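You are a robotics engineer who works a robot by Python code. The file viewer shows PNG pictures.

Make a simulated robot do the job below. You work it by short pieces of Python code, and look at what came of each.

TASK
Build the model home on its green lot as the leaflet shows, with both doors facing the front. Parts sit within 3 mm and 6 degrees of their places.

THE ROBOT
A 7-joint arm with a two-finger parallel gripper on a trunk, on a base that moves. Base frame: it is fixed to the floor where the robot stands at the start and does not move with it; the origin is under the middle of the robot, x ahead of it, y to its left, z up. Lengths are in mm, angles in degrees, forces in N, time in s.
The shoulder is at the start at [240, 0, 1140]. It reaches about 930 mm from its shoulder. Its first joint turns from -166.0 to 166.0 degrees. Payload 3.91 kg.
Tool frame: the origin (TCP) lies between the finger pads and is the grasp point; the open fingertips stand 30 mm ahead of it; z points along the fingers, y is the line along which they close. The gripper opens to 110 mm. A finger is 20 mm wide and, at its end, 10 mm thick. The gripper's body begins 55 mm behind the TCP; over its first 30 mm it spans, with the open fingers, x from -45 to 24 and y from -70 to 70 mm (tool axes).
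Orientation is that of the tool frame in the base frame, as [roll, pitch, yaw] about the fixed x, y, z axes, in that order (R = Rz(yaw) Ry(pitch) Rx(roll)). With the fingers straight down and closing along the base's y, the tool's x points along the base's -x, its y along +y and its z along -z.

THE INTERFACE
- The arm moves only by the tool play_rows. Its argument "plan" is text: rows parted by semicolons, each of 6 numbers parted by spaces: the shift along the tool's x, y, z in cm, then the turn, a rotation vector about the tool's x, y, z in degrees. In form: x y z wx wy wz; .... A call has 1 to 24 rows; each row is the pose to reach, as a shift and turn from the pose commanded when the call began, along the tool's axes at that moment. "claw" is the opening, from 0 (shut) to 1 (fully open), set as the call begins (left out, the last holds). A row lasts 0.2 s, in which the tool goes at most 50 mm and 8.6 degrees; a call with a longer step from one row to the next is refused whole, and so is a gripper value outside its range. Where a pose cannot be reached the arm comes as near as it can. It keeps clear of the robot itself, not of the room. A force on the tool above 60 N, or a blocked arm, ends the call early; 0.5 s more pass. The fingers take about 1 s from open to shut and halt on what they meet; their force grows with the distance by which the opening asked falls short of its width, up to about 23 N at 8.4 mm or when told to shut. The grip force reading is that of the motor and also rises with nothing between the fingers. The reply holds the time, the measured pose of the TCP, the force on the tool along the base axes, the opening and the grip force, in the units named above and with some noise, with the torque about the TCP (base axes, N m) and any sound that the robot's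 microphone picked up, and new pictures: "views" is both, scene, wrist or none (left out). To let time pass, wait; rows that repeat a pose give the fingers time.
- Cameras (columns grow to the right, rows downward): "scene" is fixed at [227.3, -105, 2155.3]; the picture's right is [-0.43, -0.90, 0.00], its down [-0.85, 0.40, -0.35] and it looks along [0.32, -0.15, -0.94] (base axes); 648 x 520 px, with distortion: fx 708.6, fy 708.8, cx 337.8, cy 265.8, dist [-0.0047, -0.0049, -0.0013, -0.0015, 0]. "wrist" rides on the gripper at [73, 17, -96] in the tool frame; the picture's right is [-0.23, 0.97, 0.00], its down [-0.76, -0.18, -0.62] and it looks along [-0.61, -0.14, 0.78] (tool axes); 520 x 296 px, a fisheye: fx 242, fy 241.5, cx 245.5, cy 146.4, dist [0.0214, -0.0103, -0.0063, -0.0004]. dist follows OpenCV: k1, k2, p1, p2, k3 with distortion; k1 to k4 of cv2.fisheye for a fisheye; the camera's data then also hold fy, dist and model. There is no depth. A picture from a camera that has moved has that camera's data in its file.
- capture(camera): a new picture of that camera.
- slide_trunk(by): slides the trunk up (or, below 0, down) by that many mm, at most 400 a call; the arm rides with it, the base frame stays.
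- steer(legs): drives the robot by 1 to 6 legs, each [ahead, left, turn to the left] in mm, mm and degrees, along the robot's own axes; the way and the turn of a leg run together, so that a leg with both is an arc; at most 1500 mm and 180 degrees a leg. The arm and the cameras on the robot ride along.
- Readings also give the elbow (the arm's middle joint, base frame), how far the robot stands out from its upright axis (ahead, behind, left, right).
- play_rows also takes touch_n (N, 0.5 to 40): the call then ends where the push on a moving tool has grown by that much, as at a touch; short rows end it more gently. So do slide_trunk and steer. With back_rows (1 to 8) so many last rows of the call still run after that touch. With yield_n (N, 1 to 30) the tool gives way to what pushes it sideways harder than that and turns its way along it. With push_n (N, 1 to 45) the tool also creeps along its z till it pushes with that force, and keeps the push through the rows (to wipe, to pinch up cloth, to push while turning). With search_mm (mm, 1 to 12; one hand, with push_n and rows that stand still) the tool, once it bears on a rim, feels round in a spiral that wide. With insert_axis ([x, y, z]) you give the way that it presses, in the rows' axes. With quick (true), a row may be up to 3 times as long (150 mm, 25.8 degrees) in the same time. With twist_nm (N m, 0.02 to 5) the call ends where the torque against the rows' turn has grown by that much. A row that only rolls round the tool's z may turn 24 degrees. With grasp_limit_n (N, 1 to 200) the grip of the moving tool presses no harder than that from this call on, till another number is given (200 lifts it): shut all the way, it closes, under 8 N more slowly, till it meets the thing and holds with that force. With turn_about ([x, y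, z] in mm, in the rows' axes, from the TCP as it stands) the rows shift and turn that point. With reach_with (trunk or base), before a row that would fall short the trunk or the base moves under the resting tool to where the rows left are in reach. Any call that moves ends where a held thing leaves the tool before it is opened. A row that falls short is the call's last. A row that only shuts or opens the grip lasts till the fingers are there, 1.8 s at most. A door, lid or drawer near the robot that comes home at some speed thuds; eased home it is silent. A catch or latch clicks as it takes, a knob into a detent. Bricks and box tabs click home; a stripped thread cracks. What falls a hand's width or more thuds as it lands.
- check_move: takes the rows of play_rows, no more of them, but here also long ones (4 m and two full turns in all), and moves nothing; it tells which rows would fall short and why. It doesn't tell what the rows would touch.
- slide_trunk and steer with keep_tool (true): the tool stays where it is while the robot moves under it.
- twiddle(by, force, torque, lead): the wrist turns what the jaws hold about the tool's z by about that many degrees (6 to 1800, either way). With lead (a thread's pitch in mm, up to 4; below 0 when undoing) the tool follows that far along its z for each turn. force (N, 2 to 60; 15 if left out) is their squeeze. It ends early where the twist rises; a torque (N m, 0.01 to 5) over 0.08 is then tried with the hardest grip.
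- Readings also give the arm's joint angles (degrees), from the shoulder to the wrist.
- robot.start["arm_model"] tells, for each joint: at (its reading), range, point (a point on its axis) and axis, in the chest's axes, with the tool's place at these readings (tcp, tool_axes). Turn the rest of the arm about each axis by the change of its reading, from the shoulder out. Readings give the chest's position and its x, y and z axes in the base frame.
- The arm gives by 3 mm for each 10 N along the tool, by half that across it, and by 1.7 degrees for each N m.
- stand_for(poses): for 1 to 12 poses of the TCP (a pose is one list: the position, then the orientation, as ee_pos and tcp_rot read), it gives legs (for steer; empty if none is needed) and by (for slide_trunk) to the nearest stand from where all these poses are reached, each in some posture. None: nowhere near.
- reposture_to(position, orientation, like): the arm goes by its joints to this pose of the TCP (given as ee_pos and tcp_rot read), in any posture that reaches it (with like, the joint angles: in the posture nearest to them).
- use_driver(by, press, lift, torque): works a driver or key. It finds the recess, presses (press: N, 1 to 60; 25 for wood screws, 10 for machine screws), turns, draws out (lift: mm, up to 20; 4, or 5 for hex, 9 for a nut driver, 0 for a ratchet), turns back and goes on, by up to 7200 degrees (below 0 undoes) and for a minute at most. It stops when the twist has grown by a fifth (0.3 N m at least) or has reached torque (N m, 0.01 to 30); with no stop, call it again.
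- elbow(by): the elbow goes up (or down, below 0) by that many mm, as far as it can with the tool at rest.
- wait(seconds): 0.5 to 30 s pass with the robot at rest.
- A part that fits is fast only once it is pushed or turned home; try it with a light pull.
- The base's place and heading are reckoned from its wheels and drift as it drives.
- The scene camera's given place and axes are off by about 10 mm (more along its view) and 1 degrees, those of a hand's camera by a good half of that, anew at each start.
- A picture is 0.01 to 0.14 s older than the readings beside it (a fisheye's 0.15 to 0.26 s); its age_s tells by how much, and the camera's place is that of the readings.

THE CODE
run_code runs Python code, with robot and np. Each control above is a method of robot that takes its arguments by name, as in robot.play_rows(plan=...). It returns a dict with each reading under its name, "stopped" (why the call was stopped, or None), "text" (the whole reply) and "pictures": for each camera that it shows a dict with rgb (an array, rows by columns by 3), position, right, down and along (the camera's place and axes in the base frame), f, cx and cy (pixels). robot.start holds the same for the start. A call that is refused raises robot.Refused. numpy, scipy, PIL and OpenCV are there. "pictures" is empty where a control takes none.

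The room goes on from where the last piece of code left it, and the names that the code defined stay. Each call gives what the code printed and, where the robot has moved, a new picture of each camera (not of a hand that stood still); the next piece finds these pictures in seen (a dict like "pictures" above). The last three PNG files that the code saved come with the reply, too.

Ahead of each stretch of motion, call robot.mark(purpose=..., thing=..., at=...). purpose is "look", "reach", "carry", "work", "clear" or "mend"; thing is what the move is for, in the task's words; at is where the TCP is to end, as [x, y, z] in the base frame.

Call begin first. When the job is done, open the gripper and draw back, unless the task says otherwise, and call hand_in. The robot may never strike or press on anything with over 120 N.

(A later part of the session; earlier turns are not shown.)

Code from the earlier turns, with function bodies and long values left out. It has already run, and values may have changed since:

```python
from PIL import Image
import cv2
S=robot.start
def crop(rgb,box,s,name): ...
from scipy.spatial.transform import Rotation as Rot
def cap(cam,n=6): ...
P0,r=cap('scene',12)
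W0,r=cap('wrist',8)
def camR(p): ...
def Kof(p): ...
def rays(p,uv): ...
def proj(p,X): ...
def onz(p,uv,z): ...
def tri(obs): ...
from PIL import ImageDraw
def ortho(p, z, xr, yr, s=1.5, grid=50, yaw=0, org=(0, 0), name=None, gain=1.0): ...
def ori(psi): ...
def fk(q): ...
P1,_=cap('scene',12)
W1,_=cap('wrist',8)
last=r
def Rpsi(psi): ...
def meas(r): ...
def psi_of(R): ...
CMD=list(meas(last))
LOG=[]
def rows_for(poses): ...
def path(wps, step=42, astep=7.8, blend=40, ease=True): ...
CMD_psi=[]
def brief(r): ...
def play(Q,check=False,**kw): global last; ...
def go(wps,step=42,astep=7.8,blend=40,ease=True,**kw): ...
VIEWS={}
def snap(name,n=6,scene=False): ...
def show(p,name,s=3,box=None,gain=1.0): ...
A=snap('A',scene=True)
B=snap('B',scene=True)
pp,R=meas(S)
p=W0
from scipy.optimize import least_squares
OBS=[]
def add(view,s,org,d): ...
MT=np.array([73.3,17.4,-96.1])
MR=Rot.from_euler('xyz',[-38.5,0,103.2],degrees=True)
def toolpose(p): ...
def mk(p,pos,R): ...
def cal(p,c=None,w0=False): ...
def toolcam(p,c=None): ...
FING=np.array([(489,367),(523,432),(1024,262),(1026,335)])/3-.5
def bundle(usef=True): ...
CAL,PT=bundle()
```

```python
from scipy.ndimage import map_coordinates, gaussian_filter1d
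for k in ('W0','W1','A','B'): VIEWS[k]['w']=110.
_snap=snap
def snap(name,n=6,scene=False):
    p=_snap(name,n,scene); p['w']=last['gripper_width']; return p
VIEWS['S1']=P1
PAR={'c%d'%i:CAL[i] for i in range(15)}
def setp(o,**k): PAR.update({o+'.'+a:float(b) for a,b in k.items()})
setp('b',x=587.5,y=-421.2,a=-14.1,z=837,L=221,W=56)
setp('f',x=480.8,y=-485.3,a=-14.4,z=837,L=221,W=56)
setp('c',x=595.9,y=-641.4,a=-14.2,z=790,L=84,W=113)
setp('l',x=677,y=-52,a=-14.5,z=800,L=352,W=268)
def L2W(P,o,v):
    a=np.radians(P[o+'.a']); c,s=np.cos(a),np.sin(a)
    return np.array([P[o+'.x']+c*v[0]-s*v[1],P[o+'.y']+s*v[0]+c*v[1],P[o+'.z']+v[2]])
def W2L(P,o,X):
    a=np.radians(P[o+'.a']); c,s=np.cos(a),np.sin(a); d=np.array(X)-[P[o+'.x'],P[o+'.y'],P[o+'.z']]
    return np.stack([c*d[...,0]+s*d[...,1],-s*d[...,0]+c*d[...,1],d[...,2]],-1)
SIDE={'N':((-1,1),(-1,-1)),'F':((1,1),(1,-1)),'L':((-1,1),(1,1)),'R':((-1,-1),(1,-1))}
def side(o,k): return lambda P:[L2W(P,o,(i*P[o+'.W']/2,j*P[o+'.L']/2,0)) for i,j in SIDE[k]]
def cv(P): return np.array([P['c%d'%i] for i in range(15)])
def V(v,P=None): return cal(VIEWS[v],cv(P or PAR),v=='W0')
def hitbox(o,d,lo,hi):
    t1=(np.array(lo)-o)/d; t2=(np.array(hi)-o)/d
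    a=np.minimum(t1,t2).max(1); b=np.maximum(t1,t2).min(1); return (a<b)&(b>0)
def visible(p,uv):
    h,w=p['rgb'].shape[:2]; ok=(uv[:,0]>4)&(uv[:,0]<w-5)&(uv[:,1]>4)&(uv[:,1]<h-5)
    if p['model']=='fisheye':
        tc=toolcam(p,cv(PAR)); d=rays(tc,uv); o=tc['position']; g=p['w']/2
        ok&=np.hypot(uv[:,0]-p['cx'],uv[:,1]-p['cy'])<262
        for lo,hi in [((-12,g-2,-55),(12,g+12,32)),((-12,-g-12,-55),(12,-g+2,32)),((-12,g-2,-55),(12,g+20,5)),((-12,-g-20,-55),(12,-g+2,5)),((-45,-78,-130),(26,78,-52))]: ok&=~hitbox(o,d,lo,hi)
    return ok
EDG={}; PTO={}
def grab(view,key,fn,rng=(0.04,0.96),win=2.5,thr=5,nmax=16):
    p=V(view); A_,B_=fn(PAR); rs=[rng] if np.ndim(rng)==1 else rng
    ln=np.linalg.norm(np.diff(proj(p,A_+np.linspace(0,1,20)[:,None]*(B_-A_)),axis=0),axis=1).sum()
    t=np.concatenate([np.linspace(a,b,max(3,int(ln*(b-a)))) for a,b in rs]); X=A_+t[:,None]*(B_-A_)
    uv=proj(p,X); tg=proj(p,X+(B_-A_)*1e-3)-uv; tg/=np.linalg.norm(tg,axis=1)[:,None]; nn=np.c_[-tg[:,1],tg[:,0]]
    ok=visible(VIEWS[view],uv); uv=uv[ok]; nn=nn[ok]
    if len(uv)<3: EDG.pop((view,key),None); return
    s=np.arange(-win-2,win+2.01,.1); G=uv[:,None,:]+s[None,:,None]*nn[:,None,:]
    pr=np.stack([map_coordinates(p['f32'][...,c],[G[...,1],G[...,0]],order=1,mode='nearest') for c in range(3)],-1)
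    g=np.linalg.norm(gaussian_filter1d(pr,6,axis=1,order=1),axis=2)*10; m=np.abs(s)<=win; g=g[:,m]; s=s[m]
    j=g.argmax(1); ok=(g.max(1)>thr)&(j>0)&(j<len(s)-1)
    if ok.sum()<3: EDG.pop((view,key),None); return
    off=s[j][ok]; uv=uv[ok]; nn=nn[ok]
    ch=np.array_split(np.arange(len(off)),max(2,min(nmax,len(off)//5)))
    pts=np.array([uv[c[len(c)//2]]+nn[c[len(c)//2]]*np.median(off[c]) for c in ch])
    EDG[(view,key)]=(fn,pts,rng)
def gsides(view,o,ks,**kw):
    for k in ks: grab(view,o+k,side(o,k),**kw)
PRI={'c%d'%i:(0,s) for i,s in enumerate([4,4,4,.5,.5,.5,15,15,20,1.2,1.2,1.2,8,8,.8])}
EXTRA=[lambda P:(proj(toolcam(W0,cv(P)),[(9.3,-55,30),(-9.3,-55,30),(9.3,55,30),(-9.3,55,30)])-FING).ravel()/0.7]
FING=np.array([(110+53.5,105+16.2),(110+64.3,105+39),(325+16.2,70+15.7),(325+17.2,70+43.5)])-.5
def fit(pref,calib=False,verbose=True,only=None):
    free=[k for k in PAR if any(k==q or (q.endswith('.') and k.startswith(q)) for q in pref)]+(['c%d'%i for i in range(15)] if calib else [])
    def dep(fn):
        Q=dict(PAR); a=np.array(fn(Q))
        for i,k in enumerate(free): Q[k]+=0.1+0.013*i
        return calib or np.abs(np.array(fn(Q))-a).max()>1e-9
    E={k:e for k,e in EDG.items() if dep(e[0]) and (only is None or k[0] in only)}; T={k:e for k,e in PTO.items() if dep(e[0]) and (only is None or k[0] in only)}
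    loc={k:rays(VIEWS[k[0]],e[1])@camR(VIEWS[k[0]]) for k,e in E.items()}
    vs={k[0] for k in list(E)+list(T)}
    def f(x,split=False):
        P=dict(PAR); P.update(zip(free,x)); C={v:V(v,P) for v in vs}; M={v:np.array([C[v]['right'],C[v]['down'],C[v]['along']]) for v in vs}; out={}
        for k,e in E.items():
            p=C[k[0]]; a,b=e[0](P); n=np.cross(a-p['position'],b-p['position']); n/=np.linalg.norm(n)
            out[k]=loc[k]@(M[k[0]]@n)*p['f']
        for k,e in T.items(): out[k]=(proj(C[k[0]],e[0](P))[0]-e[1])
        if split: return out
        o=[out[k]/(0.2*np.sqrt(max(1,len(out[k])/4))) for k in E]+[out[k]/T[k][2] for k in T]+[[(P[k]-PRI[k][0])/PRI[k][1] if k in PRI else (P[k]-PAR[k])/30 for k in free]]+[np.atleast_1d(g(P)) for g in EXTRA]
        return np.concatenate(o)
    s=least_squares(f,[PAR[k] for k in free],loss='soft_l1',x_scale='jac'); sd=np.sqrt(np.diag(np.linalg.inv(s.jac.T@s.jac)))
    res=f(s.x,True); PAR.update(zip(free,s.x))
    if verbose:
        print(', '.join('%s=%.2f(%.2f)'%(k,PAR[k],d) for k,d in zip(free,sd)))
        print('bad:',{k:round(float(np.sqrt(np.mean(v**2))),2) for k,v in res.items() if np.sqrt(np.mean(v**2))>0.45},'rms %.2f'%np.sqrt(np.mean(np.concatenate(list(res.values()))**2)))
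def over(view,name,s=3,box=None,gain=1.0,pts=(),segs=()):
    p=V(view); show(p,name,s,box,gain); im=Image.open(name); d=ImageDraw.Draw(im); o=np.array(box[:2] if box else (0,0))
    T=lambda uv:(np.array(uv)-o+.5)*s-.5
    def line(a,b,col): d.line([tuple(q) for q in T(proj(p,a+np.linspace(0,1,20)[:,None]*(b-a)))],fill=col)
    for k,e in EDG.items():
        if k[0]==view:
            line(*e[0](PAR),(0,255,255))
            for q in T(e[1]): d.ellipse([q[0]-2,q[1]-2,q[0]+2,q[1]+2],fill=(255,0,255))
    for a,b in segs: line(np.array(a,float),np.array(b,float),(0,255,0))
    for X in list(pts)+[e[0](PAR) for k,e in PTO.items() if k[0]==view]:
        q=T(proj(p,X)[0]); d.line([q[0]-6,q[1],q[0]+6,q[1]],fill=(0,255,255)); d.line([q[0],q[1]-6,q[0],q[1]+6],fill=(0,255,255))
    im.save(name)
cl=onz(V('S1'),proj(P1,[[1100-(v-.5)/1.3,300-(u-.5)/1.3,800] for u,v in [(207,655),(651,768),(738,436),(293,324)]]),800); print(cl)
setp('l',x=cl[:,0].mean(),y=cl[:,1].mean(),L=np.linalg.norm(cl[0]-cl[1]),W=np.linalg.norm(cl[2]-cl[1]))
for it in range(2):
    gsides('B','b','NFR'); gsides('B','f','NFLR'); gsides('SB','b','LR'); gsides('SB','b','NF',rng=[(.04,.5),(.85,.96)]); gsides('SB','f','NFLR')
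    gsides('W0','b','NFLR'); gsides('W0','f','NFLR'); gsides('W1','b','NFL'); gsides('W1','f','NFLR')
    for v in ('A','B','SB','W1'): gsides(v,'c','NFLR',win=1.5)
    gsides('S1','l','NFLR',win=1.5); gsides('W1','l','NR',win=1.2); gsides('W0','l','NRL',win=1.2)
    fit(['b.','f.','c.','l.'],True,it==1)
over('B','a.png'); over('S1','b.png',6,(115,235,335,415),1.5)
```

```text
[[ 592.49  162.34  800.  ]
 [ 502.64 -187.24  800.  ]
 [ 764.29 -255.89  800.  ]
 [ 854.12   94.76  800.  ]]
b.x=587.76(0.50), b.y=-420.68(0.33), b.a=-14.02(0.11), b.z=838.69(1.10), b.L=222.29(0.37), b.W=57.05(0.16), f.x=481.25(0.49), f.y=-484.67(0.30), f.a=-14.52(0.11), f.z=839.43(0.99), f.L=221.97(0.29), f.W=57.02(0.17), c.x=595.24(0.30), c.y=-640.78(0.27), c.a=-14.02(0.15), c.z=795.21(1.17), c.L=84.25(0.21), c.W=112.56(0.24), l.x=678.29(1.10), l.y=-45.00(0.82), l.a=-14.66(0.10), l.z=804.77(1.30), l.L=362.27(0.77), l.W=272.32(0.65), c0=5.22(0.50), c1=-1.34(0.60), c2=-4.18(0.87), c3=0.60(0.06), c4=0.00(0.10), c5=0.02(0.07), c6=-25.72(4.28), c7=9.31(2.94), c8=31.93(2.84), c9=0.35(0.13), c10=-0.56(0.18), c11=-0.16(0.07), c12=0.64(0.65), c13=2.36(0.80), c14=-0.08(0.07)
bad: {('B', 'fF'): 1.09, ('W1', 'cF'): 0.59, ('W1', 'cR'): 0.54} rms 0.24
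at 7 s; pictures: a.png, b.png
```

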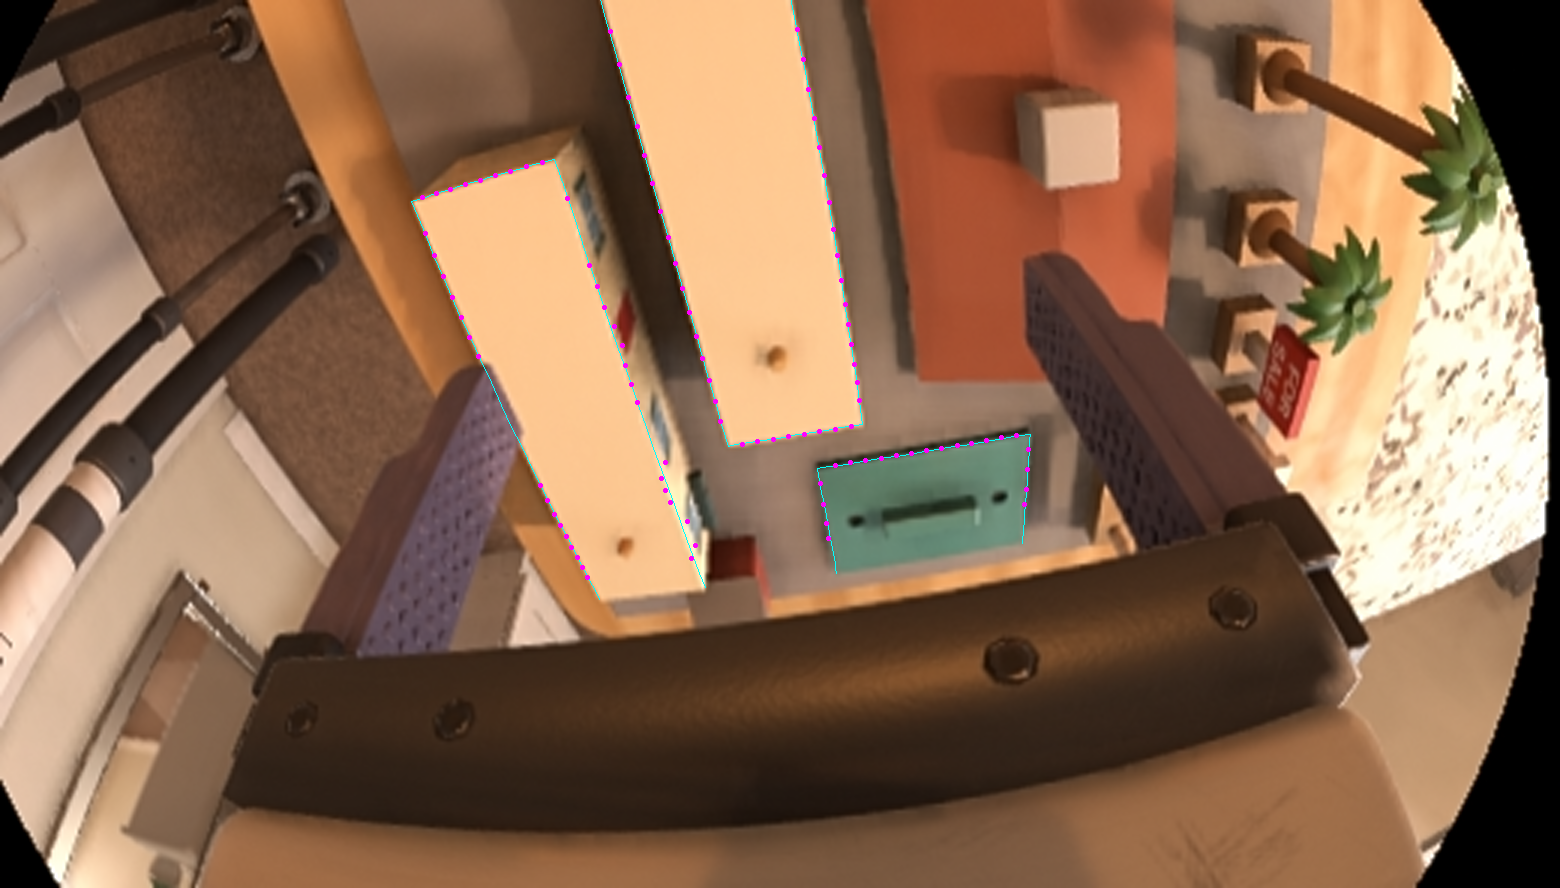

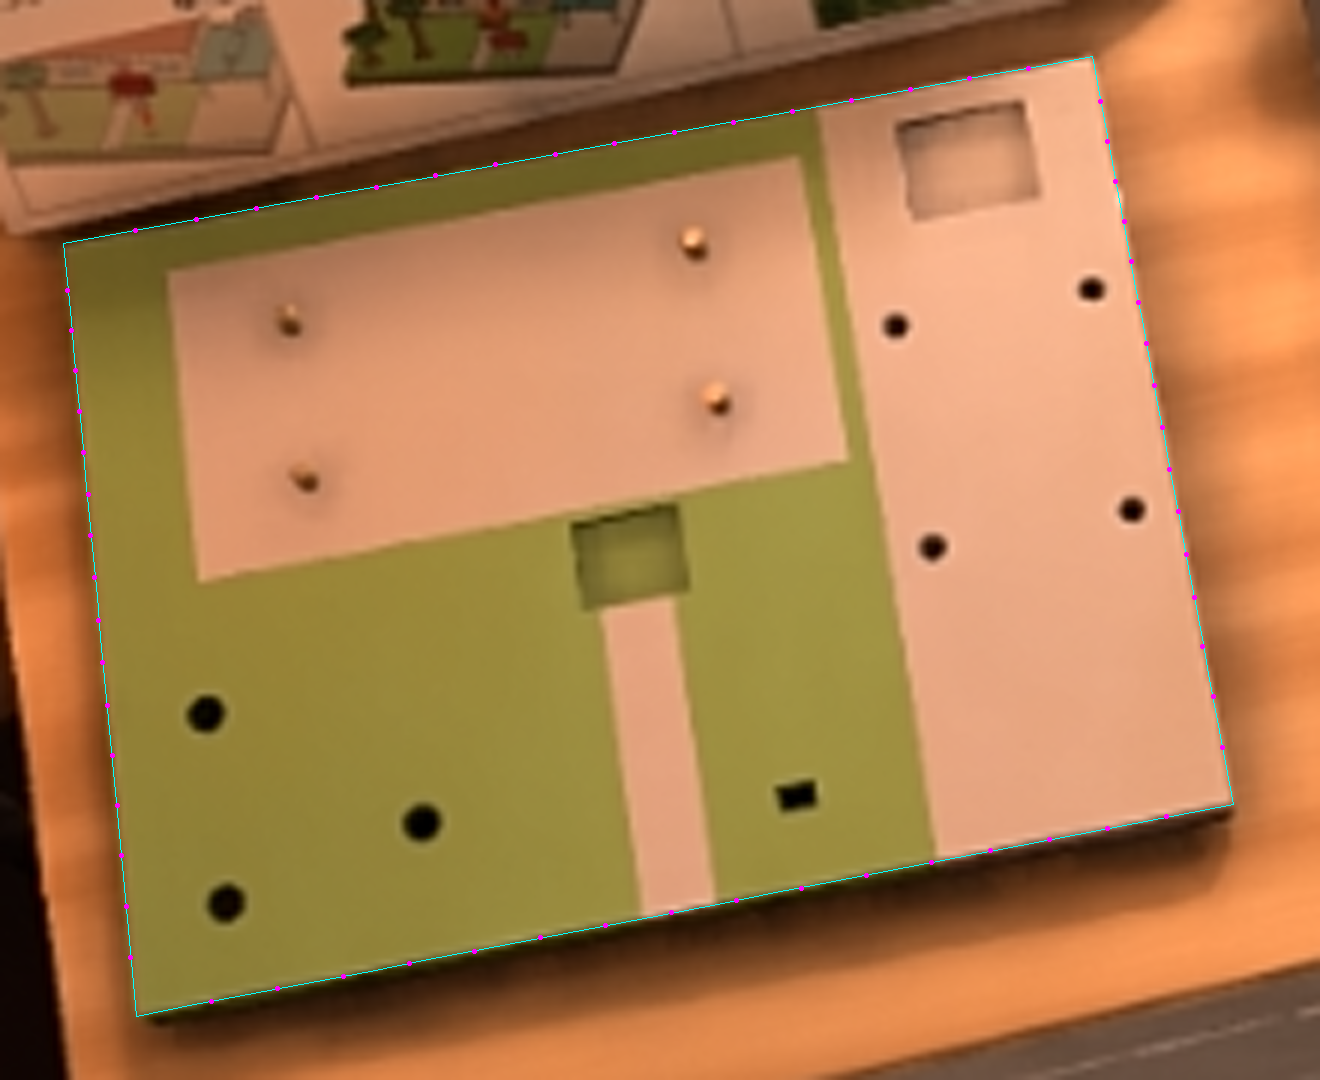

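```python
EDG.pop(('B','fF'))
def blob(view,uv,rad,dark=True):
    p=VIEWS[view]; g=p['f32'].mean(2); uv=np.array(uv,float)
    for it in range(3):
        yy,xx=np.mgrid[-rad-2:rad+2.01:.25,-rad-2:rad+2.01:.25]; v=map_coordinates(g,[yy+uv[1],xx+uv[0]],order=3,mode='nearest'); rr=np.hypot(xx,yy)
        if not dark: v=-v
        bg=np.median(v[(rr>rad)&(rr<rad+2)]); lo=v[rr<rad].min(); w=np.clip(((bg-v)/(bg-lo)-.3)/.4,0,1)*(rr<rad)
        uv=uv+[(w*xx).sum()/w.sum(),(w*yy).sum()/w.sum()]
    return uv,2*np.sqrt(w.sum()/16/np.pi)
s6=lambda U,Vv:np.array([115+U/6-.5,235+Vv/6-.5])
def lotpt(k,dz=0): return lambda P:L2W(P,'l',(P['h.'+k+'x'],P['h.'+k+'y'],dz))
for k,q in dict(t3=(206,714),t2=(226,903),t1=(421,822),sg=(797,796),kFL=(896,326),kFR=(1091,289),kNL=(932,547),kNR=(1131,510)).items():
    uv,d=blob('S1',s6(*q),5); l=W2L(PAR,'l',onz(V('S1'),uv,PAR['l.z'])[0]); PAR['h.'+k+'x'],PAR['h.'+k+'y']=l[:2]
    PTO[('S1',k)]=(lotpt(k),uv,0.12); print(k,l,'dia',d*1.98)
for k,q in dict(pFL=(290,320),pFR=(694,244),pNL=(306,477),pNR=(717,399)).items():
    l=W2L(PAR,'l',onz(V('S1'),s6(*q),PAR['l.z']+5)[0]); PAR['h.'+k+'x'],PAR['h.'+k+'y']=l[:2]; print(k,l)
def rect(o,k): return lambda P:[L2W(P,'l',(P[o+('.F' if i>0 else '.N')],P[o+('.L' if j>0 else '.R')],0)) for i,j in SIDE[k]]
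for o,qs in dict(slab=[(167,272),(801,156),(849,459),(199,582)],pk1=[(571,522),(678,502),(691,590),(583,611)],pk2=[(895,124),(1023,100),(1042,198),(913,222)],walk=[(602,610),(676,597),(716,903),(640,917)],drv=[(818,108),(1093,57),(1233,804),(936,860)]).items():
    l=W2L(PAR,'l',onz(V('S1'),[s6(*q) for q in qs],PAR['l.z']))
    setp(o,F=l[:2,0].mean(),N=l[2:,0].mean(),L=l[[0,3],1].mean(),R=l[1:3,1].mean())
    for k in dict(slab='NFLR',walk='LR',drv='L').get(o,''): grab('S1',o+k,rect(o,k),win=1.5)
    print(o,[round(PAR[o+'.'+k],1) for k in 'NFRL'])
fit(['b.','f.','c.','l.','slab.','walk.L','walk.R','drv.L','h.'],True)
robot.mark(purpose="reach",thing="back wall block",at=[588,-421,848])
CMD[:]=toolpose(B)
r=go([(PAR['b.x'],PAR['b.y'],895,PAR['b.a']-90)],step=30,claw=76/110,views='wrist')
C=snap('C',scene=True)
def tp(p):
    t,R=toolpose(p); print('tool from picture',t,R.as_euler('xyz',degrees=True),'psi %.2f'%psi_of(R))
tp(r['pictures']['wrist']); tp(C)
gsides('C','b','NFR'); gsides('C','f','NL')
over('C','a.png')
```

```text
t3 [-40.11 149.08   0.  ] dia 11.698927
t2 [-104.81  148.83    0.  ] dia 11.980637
t1 [-90.57  82.66   0.  ] dia 11.770219
sg [-105.52  -40.17    0.  ] dia 10.986901
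kFL [ 50.43 -97.6    0.  ] dia 7.3108416
kFR [  50.61 -165.97    0.  ] dia 7.465619
kNL [-30.   -97.62   0.  ] dia 7.9747844
kNR [ -30.03 -165.9     0.  ] dia 7.73393
pFL [ 91.26 106.08   5.  ]
pFR [ 91.91 -33.96   5.  ]
pNL [ 34.06 106.67   5.  ]
pNR [ 34.62 -33.89   5.  ]
slab [6.2, 119.0, -74.6, 147.1]
pk1 [-28.9, 2.6, -15.3, 21.2]
pk2 [87.2, 124.7, -154.5, -109.0]
walk [-135.4, -30.1, -9.5, 15.6]
drv [-135.6, 136.0, -181.0, -82.5]
b.x=587.74(0.50), b.y=-420.73(0.33), b.a=-14.01(0.11), b.z=838.55(1.11), b.L=222.32(0.38), b.W=57.07(0.17), f.x=481.17(0.50), f.y=-484.69(0.30), f.a=-14.50(0.11), f.z=839.40(0.99), f.L=221.96(0.29), f.W=56.92(0.20), c.x=595.25(0.30), c.y=-640.80(0.27), c.a=-14.01(0.15), c.z=795.12(1.18), c.L=84.25(0.21), c.W=112.57(0.24), l.x=678.20(1.09), l.y=-45.01(0.82), l.a=-14.65(0.10), l.z=804.62(1.31), l.L=362.28(0.76), l.W=272.37(0.64), h.t3x=-40.14(0.34), h.t3y=149.08(0.41), h.t2x=-104.84(0.38), h.t2y=148.82(0.42), h.t1x=-90.59(0.35), h.t1y=82.65(0.33), h.sgx=-105.54(0.38), h.sgy=-40.19(0.34), h.kFLx=50.44(0.32), h.kFLy=-97.60(0.37), h.kFRx=50.63(0.34), h.kFRy=-165.98(0.46), h.kNLx=-30.01(0.33), h.kNLy=-97.63(0.38), h.kNRx=-30.03(0.36), h.kNRy=-165.91(0.47), h.pFLx=91.26(30.00), h.pFLy=106.08(30.00), h.pFRx=91.91(30.00), h.pFRy=-33.96(30.00), h.pNLx=34.06(30.00), h.pNLy=106.67(30.00), h.pNRx=34.62(30.00), h.pNRy=-33.89(30.00), slab.F=119.12(0.38), slab.N=6.01(0.28), slab.L=147.20(0.42), slab.R=-74.41(0.32), walk.L=15.32(0.28), walk.R=-9.04(0.29), drv.L=-82.64(0.33), c0=5.17(0.50), c1=-1.32(0.60), c2=-4.12(0.87), c3=0.61(0.06), c4=0.01(0.10), c5=0.01(0.07), c6=-26.28(4.23), c7=9.23(2.88), c8=31.70(2.83), c9=0.35(0.12), c10=-0.58(0.18), c11=-0.15(0.08), c12=0.56(0.66), c13=2.35(0.80), c14=-0.08(0.07)
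bad: {('W1', 'cF'): 0.59, ('W1', 'cR'): 0.54} rms 0.15
t 8.1 pos [588.6, -420.2, 894.8] psi -104.0 rot [179.9, -0.3, 76.0] F [0.7, -1.0, -0.1] T [-0.01, 0.03, -0.04] w 76.0 gf 0.1 stop None
   cmd [ 587.74 -420.73  895.  ] q [-53.0, 84.0, 94.1, 128.6, -82.7, -90.6, 15.4] elbow [544.4, -61.5, 1102.0] chest [150.8, -243.5, 1142.3]
   >> joints allow a turn about the tool's z of: [150.0, -190.0]
tool from picture [ 588.5  -421.67  894.79] [179.99  -0.08  75.98] psi -104.02
tool from picture [ 588.52 -421.49  894.8 ] [179.99  -0.07  75.99] psi -104.01
at 8 s; pictures: scene, wrist, a.png
```

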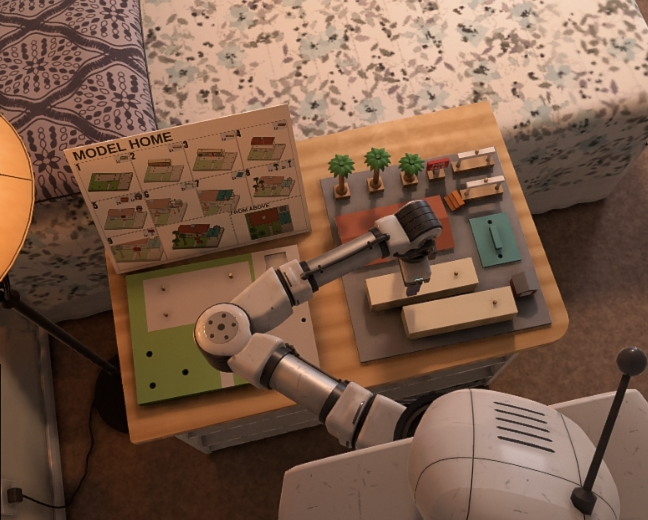

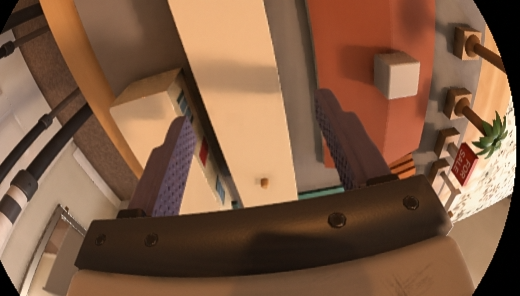

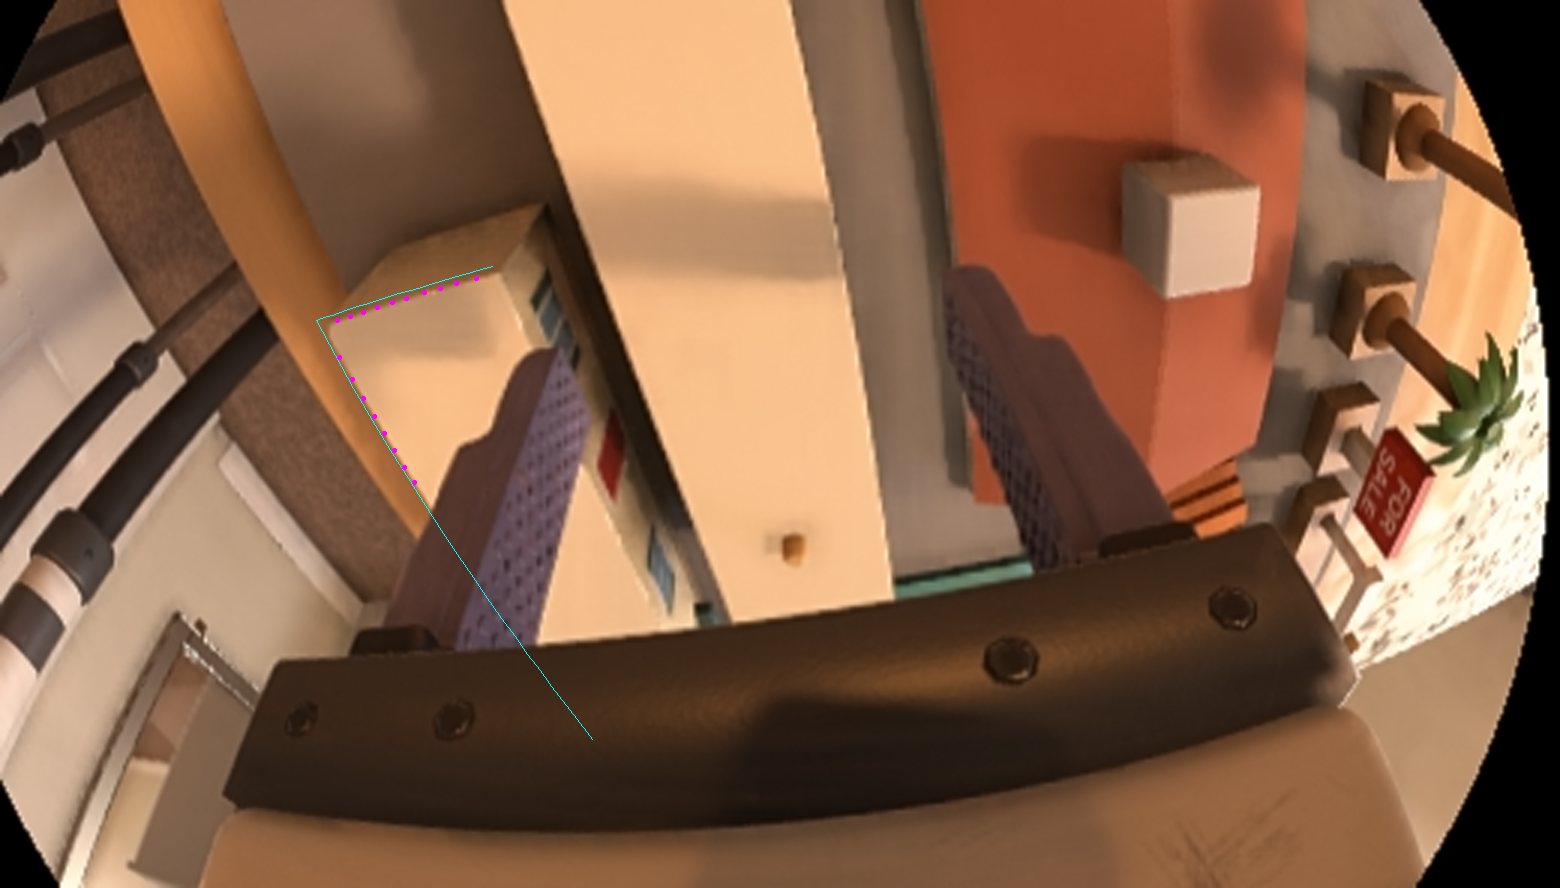

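```python
show(VIEWS['SC'],'a.png',5,(310,130,570,370),1.2)
d=np.abs(VIEWS['SC']['f32']-VIEWS['SB']['f32']).max(2)
Image.fromarray(np.clip(d*4,0,255).astype(np.uint8)).resize((1296,1040)).save('b.png')
```

```text
at 8 s; pictures: a.png, b.png
```

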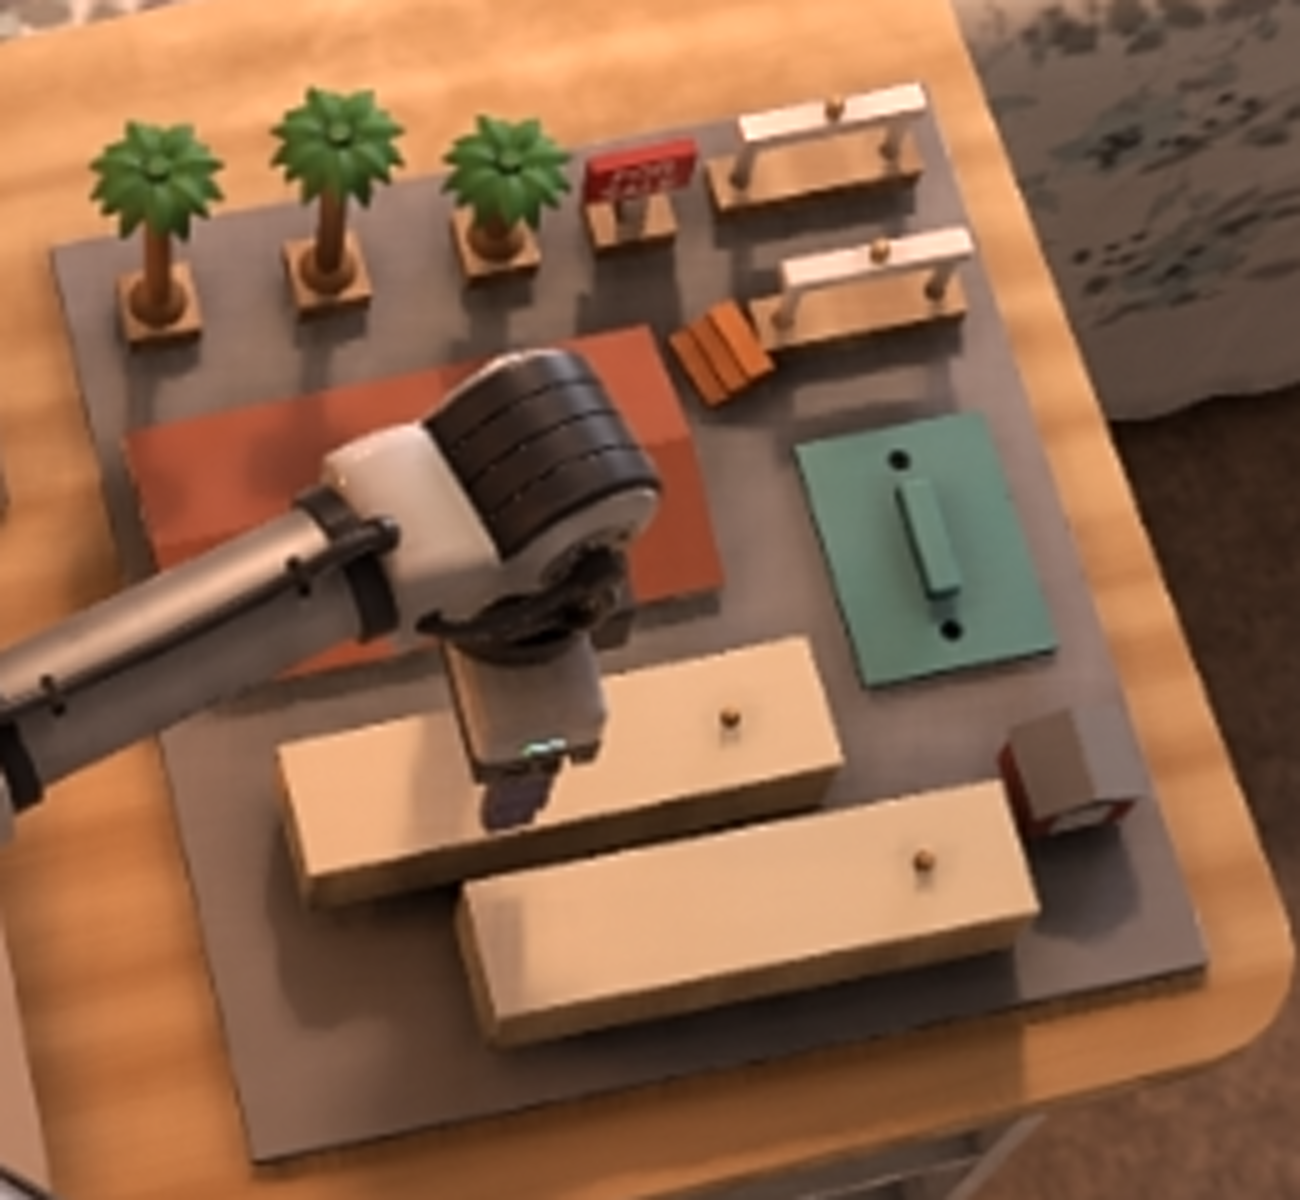

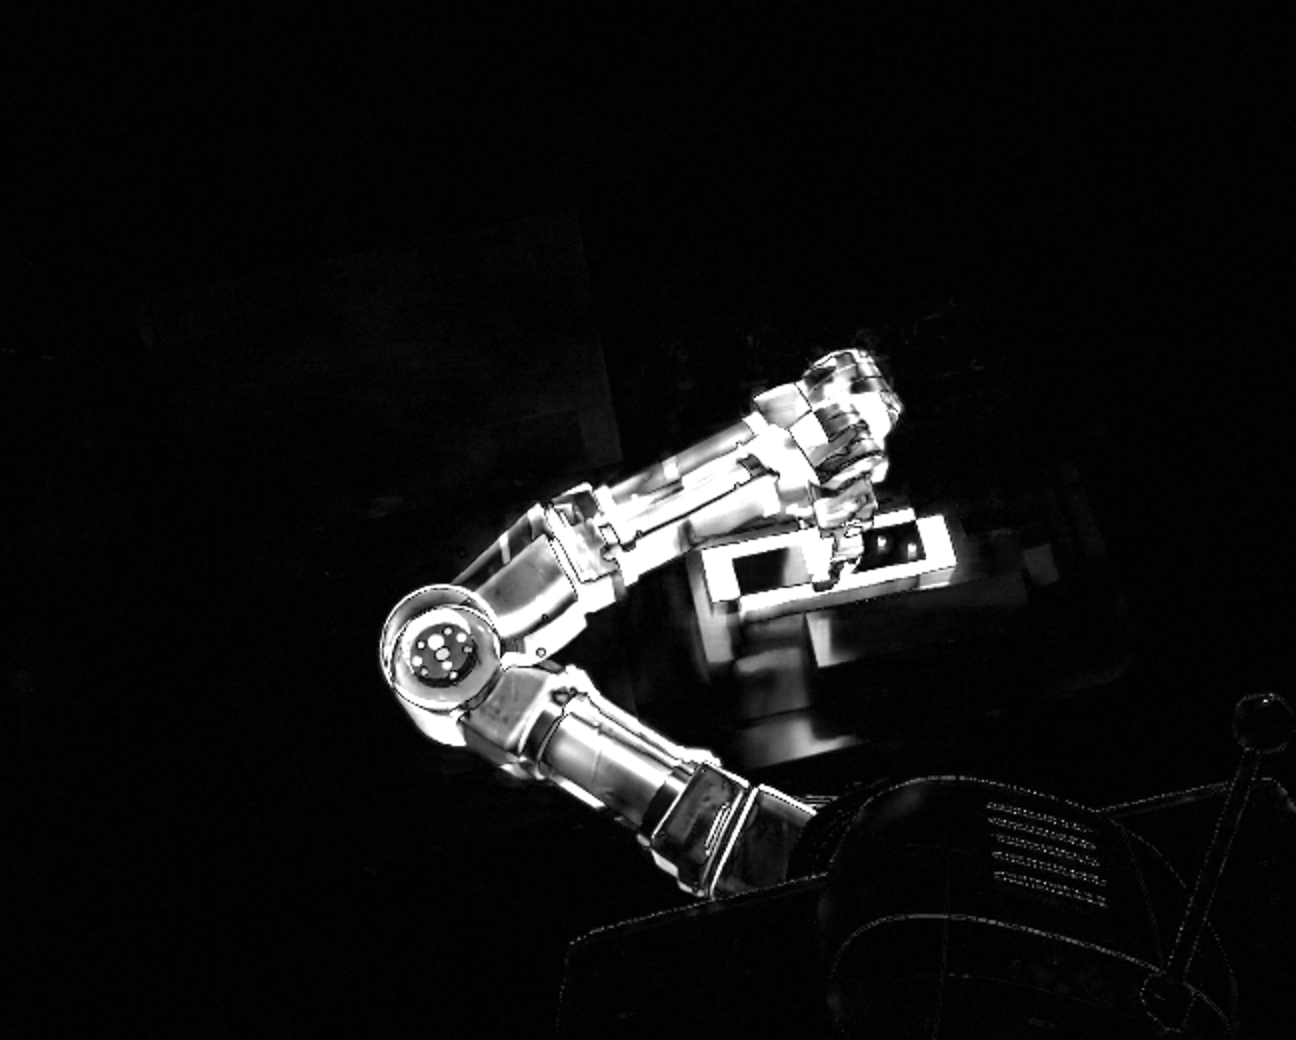

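```python
q=onz(V('SC'),[(310+u/5-.5,130+v/5-.5) for u,v in [(277,747),(805,636),(843,764),(307,877)]],PAR['b.z']); print(q)
e=q[0]+q[3]-q[1]-q[2]
setp('b2',x=q[:,0].mean(),y=q[:,1].mean(),a=np.degrees(np.arctan2(-e[0],e[1])),z=837,L=222,W=57)
setp('ch',x=704,y=-456,a=-12,z=836,L=29,W=28)
def quad(o,view,s,org,pts,z):
    # corners NL, NR, FR, FL
    q=onz(V(view),[(org[0]+u/s-.5,org[1]+v/s-.5) for u,v in pts],z); e=q[0]+q[3]-q[1]-q[2]; g=q[2]+q[3]-q[0]-q[1]
    a=np.degrees(np.arctan2(-e[0]+g[1],e[1]+g[0]))
    setp(o,x=q[:,0].mean(),y=q[:,1].mean(),a=a,z=z,L=np.linalg.norm(e)/2,W=np.linalg.norm(g)/2); print(o,[round(PAR[o+'.'+k],1) for k in 'xyzaLW'])
def T3(*obs):
    return tri([(V(v),(org[0]+U/s-.5,org[1]+Vv/s-.5)) for v,s,org,(U,Vv) in [(o[0],3,(0,0),o[1]) if len(o)==2 else o for o in obs]])
for a,b,c in [((1252,48),(1046,188),(1170,297)),((1292,7),(1040,108),(1168,196)),((1328,53),(1117,101),(1259,185)),((1289,95),(1118,180),(1252,282))]: print(T3(('A',a),('B',b),('C',c)))
quad('ch','C',3,(0,0),[(1168,196),(1170,297),(1252,282),(1259,185)],833)
EXTRA.append(lambda P:np.array([P['b2.z']-P['b.z'],P['f.z']-P['b.z'],P['b2.L']-P['b.L'],P['b2.W']-P['b.W'],P['f.W']-P['b.W']])/0.1)
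for it in range(2):
    gsides('SC','b2','LR'); gsides('SC','b2','NF',rng=[(.04,.3),(.66,.96)]); gsides('C','b2','NF',win=4-2*it); gsides('C','f','NL',win=4-2*it)
    for v in 'ABC': gsides(v,'ch','NFLR',win=2)
    fit(['b.','b2.','ch.','f.','c.','l.','slab.','walk.L','walk.R','drv.L','h.'],True,it==1)
over('C','a.png'); over('SC','b.png',5,(310,130,570,370),1.2)
```

```text
[[ 620.49 -343.33  838.55]
 [ 569.45 -559.01  838.55]
 [ 514.34 -545.46  838.55]
 [ 565.93 -329.58  838.55]]
(array([ 688.34, -469.41,  832.45]), [array([1.5, 1.4]), array([0.8, 0.9]), array([-4.1, -1.5])])
(array([ 693.26, -438.82,  834.  ]), [array([1.4, 1.5]), array([0. , 1.1]), array([-3.4, -1.8])])
(array([ 719.3 , -442.46,  840.31]), [array([1. , 1.2]), array([-0.7,  0.6]), array([-1.8, -1.2])])
(array([ 715.07, -473.12,  837.26]), [array([0.7, 0.6]), array([0.5, 0.4]), array([-2. , -0.6])])
ch [708.3, -460.1, 833.0, -11.1, 30.2, 29.2]
b.x=589.87(0.47), b.y=-420.90(0.33), b.a=-14.39(0.11), b.z=842.44(0.89), b.L=221.10(0.31), b.W=56.63(0.13), f.x=483.60(0.45), f.y=-484.61(0.32), f.a=-15.08(0.12), f.z=842.38(0.87), f.L=220.89(0.28), f.W=56.63(0.14), c.x=596.34(0.30), c.y=-640.08(0.29), c.a=-14.26(0.15), c.z=799.36(1.04), c.L=83.71(0.21), c.W=112.00(0.24), l.x=682.05(1.07), l.y=-46.81(0.82), l.a=-14.94(0.09), l.z=809.50(1.19), l.L=361.47(0.76), l.W=271.73(0.63), h.t3x=-39.91(0.34), h.t3y=148.66(0.41), h.t2x=-104.47(0.38), h.t2y=148.36(0.42), h.t1x=-90.29(0.35), h.t1y=82.32(0.33), h.sgx=-105.26(0.37), h.sgy=-40.23(0.34), h.kFLx=50.24(0.32), h.kFLy=-97.40(0.37), h.kFRx=50.37(0.34), h.kFRy=-165.57(0.46), h.kNLx=-29.98(0.33), h.kNLy=-97.47(0.38), h.kNRx=-30.05(0.36), h.kNRy=-165.53(0.47), h.pFLx=91.26(30.00), h.pFLy=106.08(30.00), h.pFRx=91.91(30.00), h.pFRy=-33.96(30.00), h.pNLx=34.06(30.00), h.pNLy=106.67(30.00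), h.pNRx=34.62(30.00), h.pNRy=-33.89(30.00), slab.F=118.88(0.38), slab.N=6.04(0.29), slab.L=146.85(0.42), slab.R=-74.27(0.33), walk.L=15.16(0.29), walk.R=-9.14(0.29), drv.L=-82.51(0.33), b2.x=569.66(0.49), b2.y=-445.30(0.36), b2.a=-14.10(0.16), b2.z=842.44(0.89), b2.L=221.07(0.32), b2.W=56.63(0.16), ch.x=707.56(0.40), ch.y=-458.44(0.41), ch.a=-13.67(0.47), ch.z=838.29(1.00), ch.L=29.93(0.21), ch.W=28.87(0.18), c0=6.46(0.46), c1=0.42(0.56), c2=-4.65(0.82), c3=0.51(0.06), c4=-0.41(0.08), c5=0.28(0.07), c6=-23.92(4.29), c7=5.16(2.88), c8=31.51(2.88), c9=0.53(0.12), c10=-0.69(0.19), c11=-0.41(0.07), c12=2.30(0.67), c13=0.56(0.80), c14=-0.06(0.07)
bad: {('B', 'fL'): 0.51, ('W1', 'cF'): 0.69, ('W1', 'cR'): 0.69, ('C', 'fN'): 1.01, ('C', 'fL'): 0.63, ('C', 'b2N'): 0.65, ('A', 'chN'): 0.59, ('A', 'chR'): 1.25, ('B', 'chL'): 1.11, ('B', 'chR'): 1.15} rms 0.28
at 8 s; pictures: a.png, b.png
```

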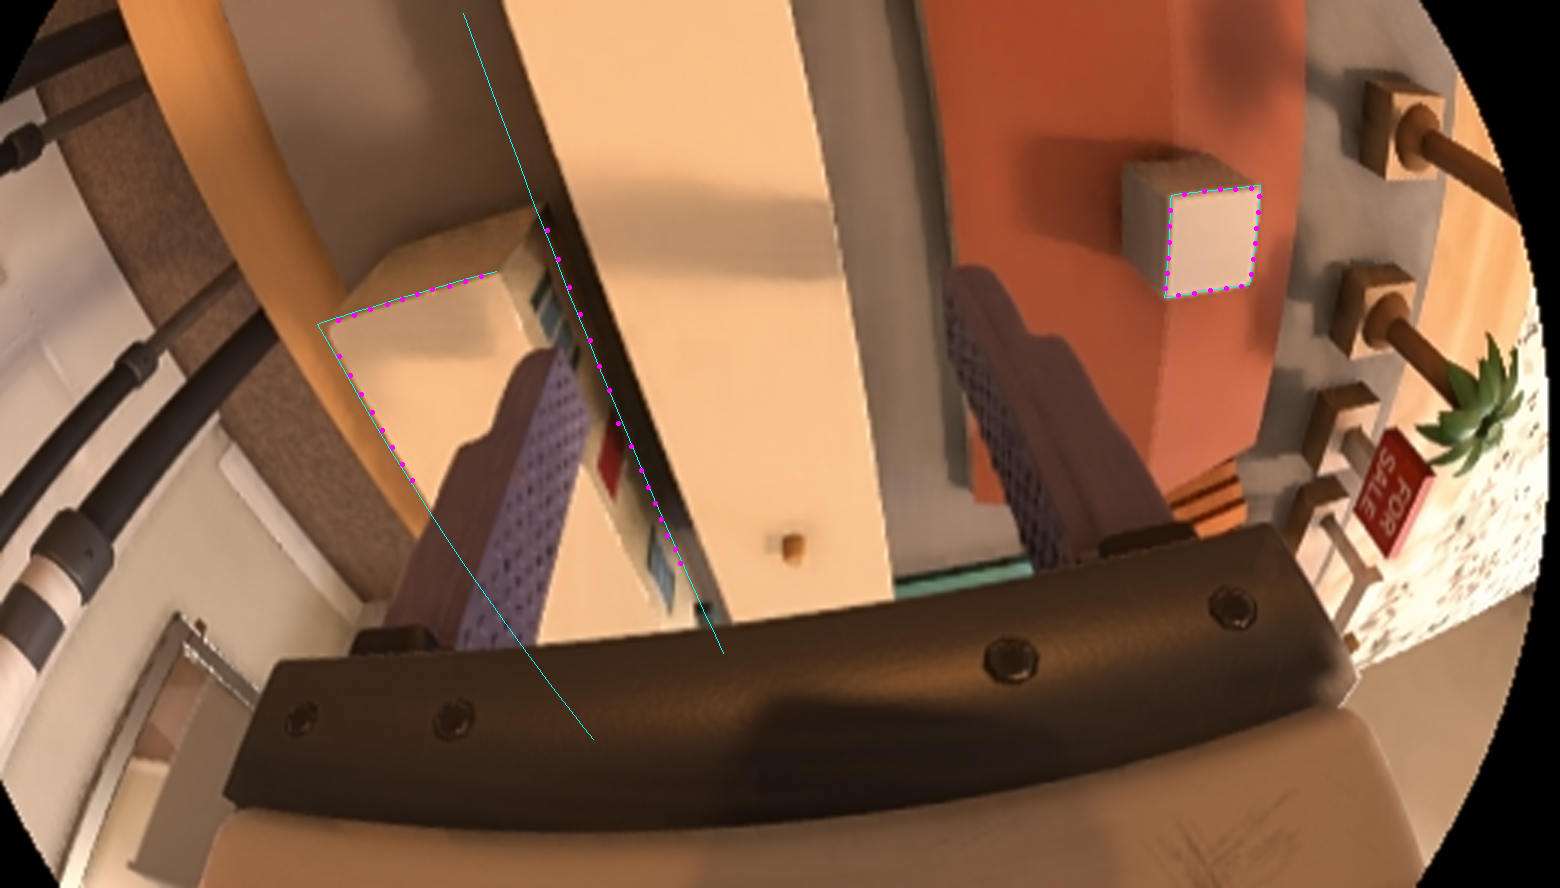

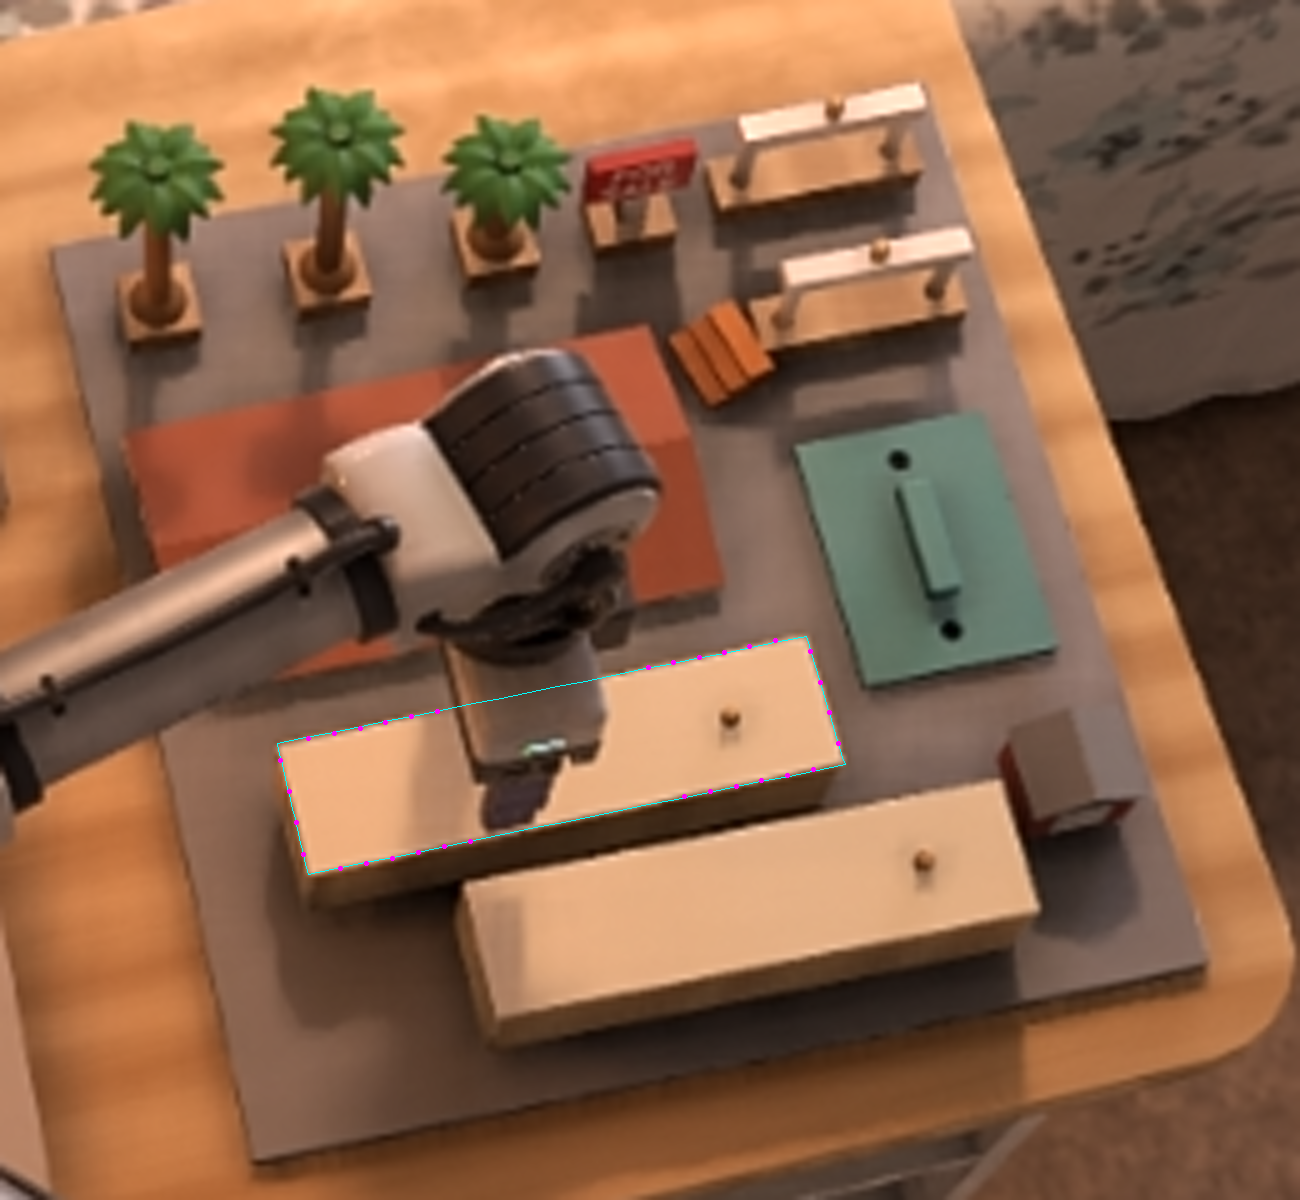

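```python
rr=robot.capture(camera='wrist'); print(rr['text'],rr['taken'],rr['pictures']['wrist']['age_s'])
C2=snap('C2',scene=True); tp(C2)
print(np.abs(C2['f32']-C['f32']).mean(),np.abs(VIEWS['SC2']['f32']-VIEWS['SC']['f32']).mean())
last=robot.wait(seconds=0.5); brief(last)
C3=snap('C3',scene=True); tp(C3)
print(np.abs(C3['f32']-C['f32']).mean(),np.abs(VIEWS['SC3']['f32']-VIEWS['SC']['f32']).mean())
over('C3','a.png',segs=[side(o,k)(PAR) for k in 'NFLR' for o in ('b2','f','ch')])
d=np.abs(C3['f32']-C['f32']).max(2)
Image.fromarray(np.clip(d*4,0,255).astype(np.uint8)).resize((1040,592)).save('b.png')
```

```text
taken  0.17
tool from picture [ 588.52 -421.49  894.8 ] [179.99  -0.07  75.99] psi -104.01
0.42159855 0.30228886
t 8.8 pos [588.7, -420.1, 895.0] psi -104.0 rot [179.8, -0.3, 76.0] F [0.4, -0.5, 0.2] T [0.01, -0.01, 0.01] w 76.0 gf 0.1 stop None
   cmd [ 587.74 -420.73  895.  ] q [-53.0, 84.0, 94.1, 128.6, -82.7, -90.6, 15.4] elbow [544.4, -61.5, 1102.0] chest [150.8, -243.4, 1142.3]
   >> mean force: [0.24, -0.03, 0.18]
tool from picture [ 588.54 -421.58  894.99] [179.97  -0.08  75.98] psi -104.02
6.405415 0.57275075
at 9 s; pictures: scene, wrist, a.png, b.png
```

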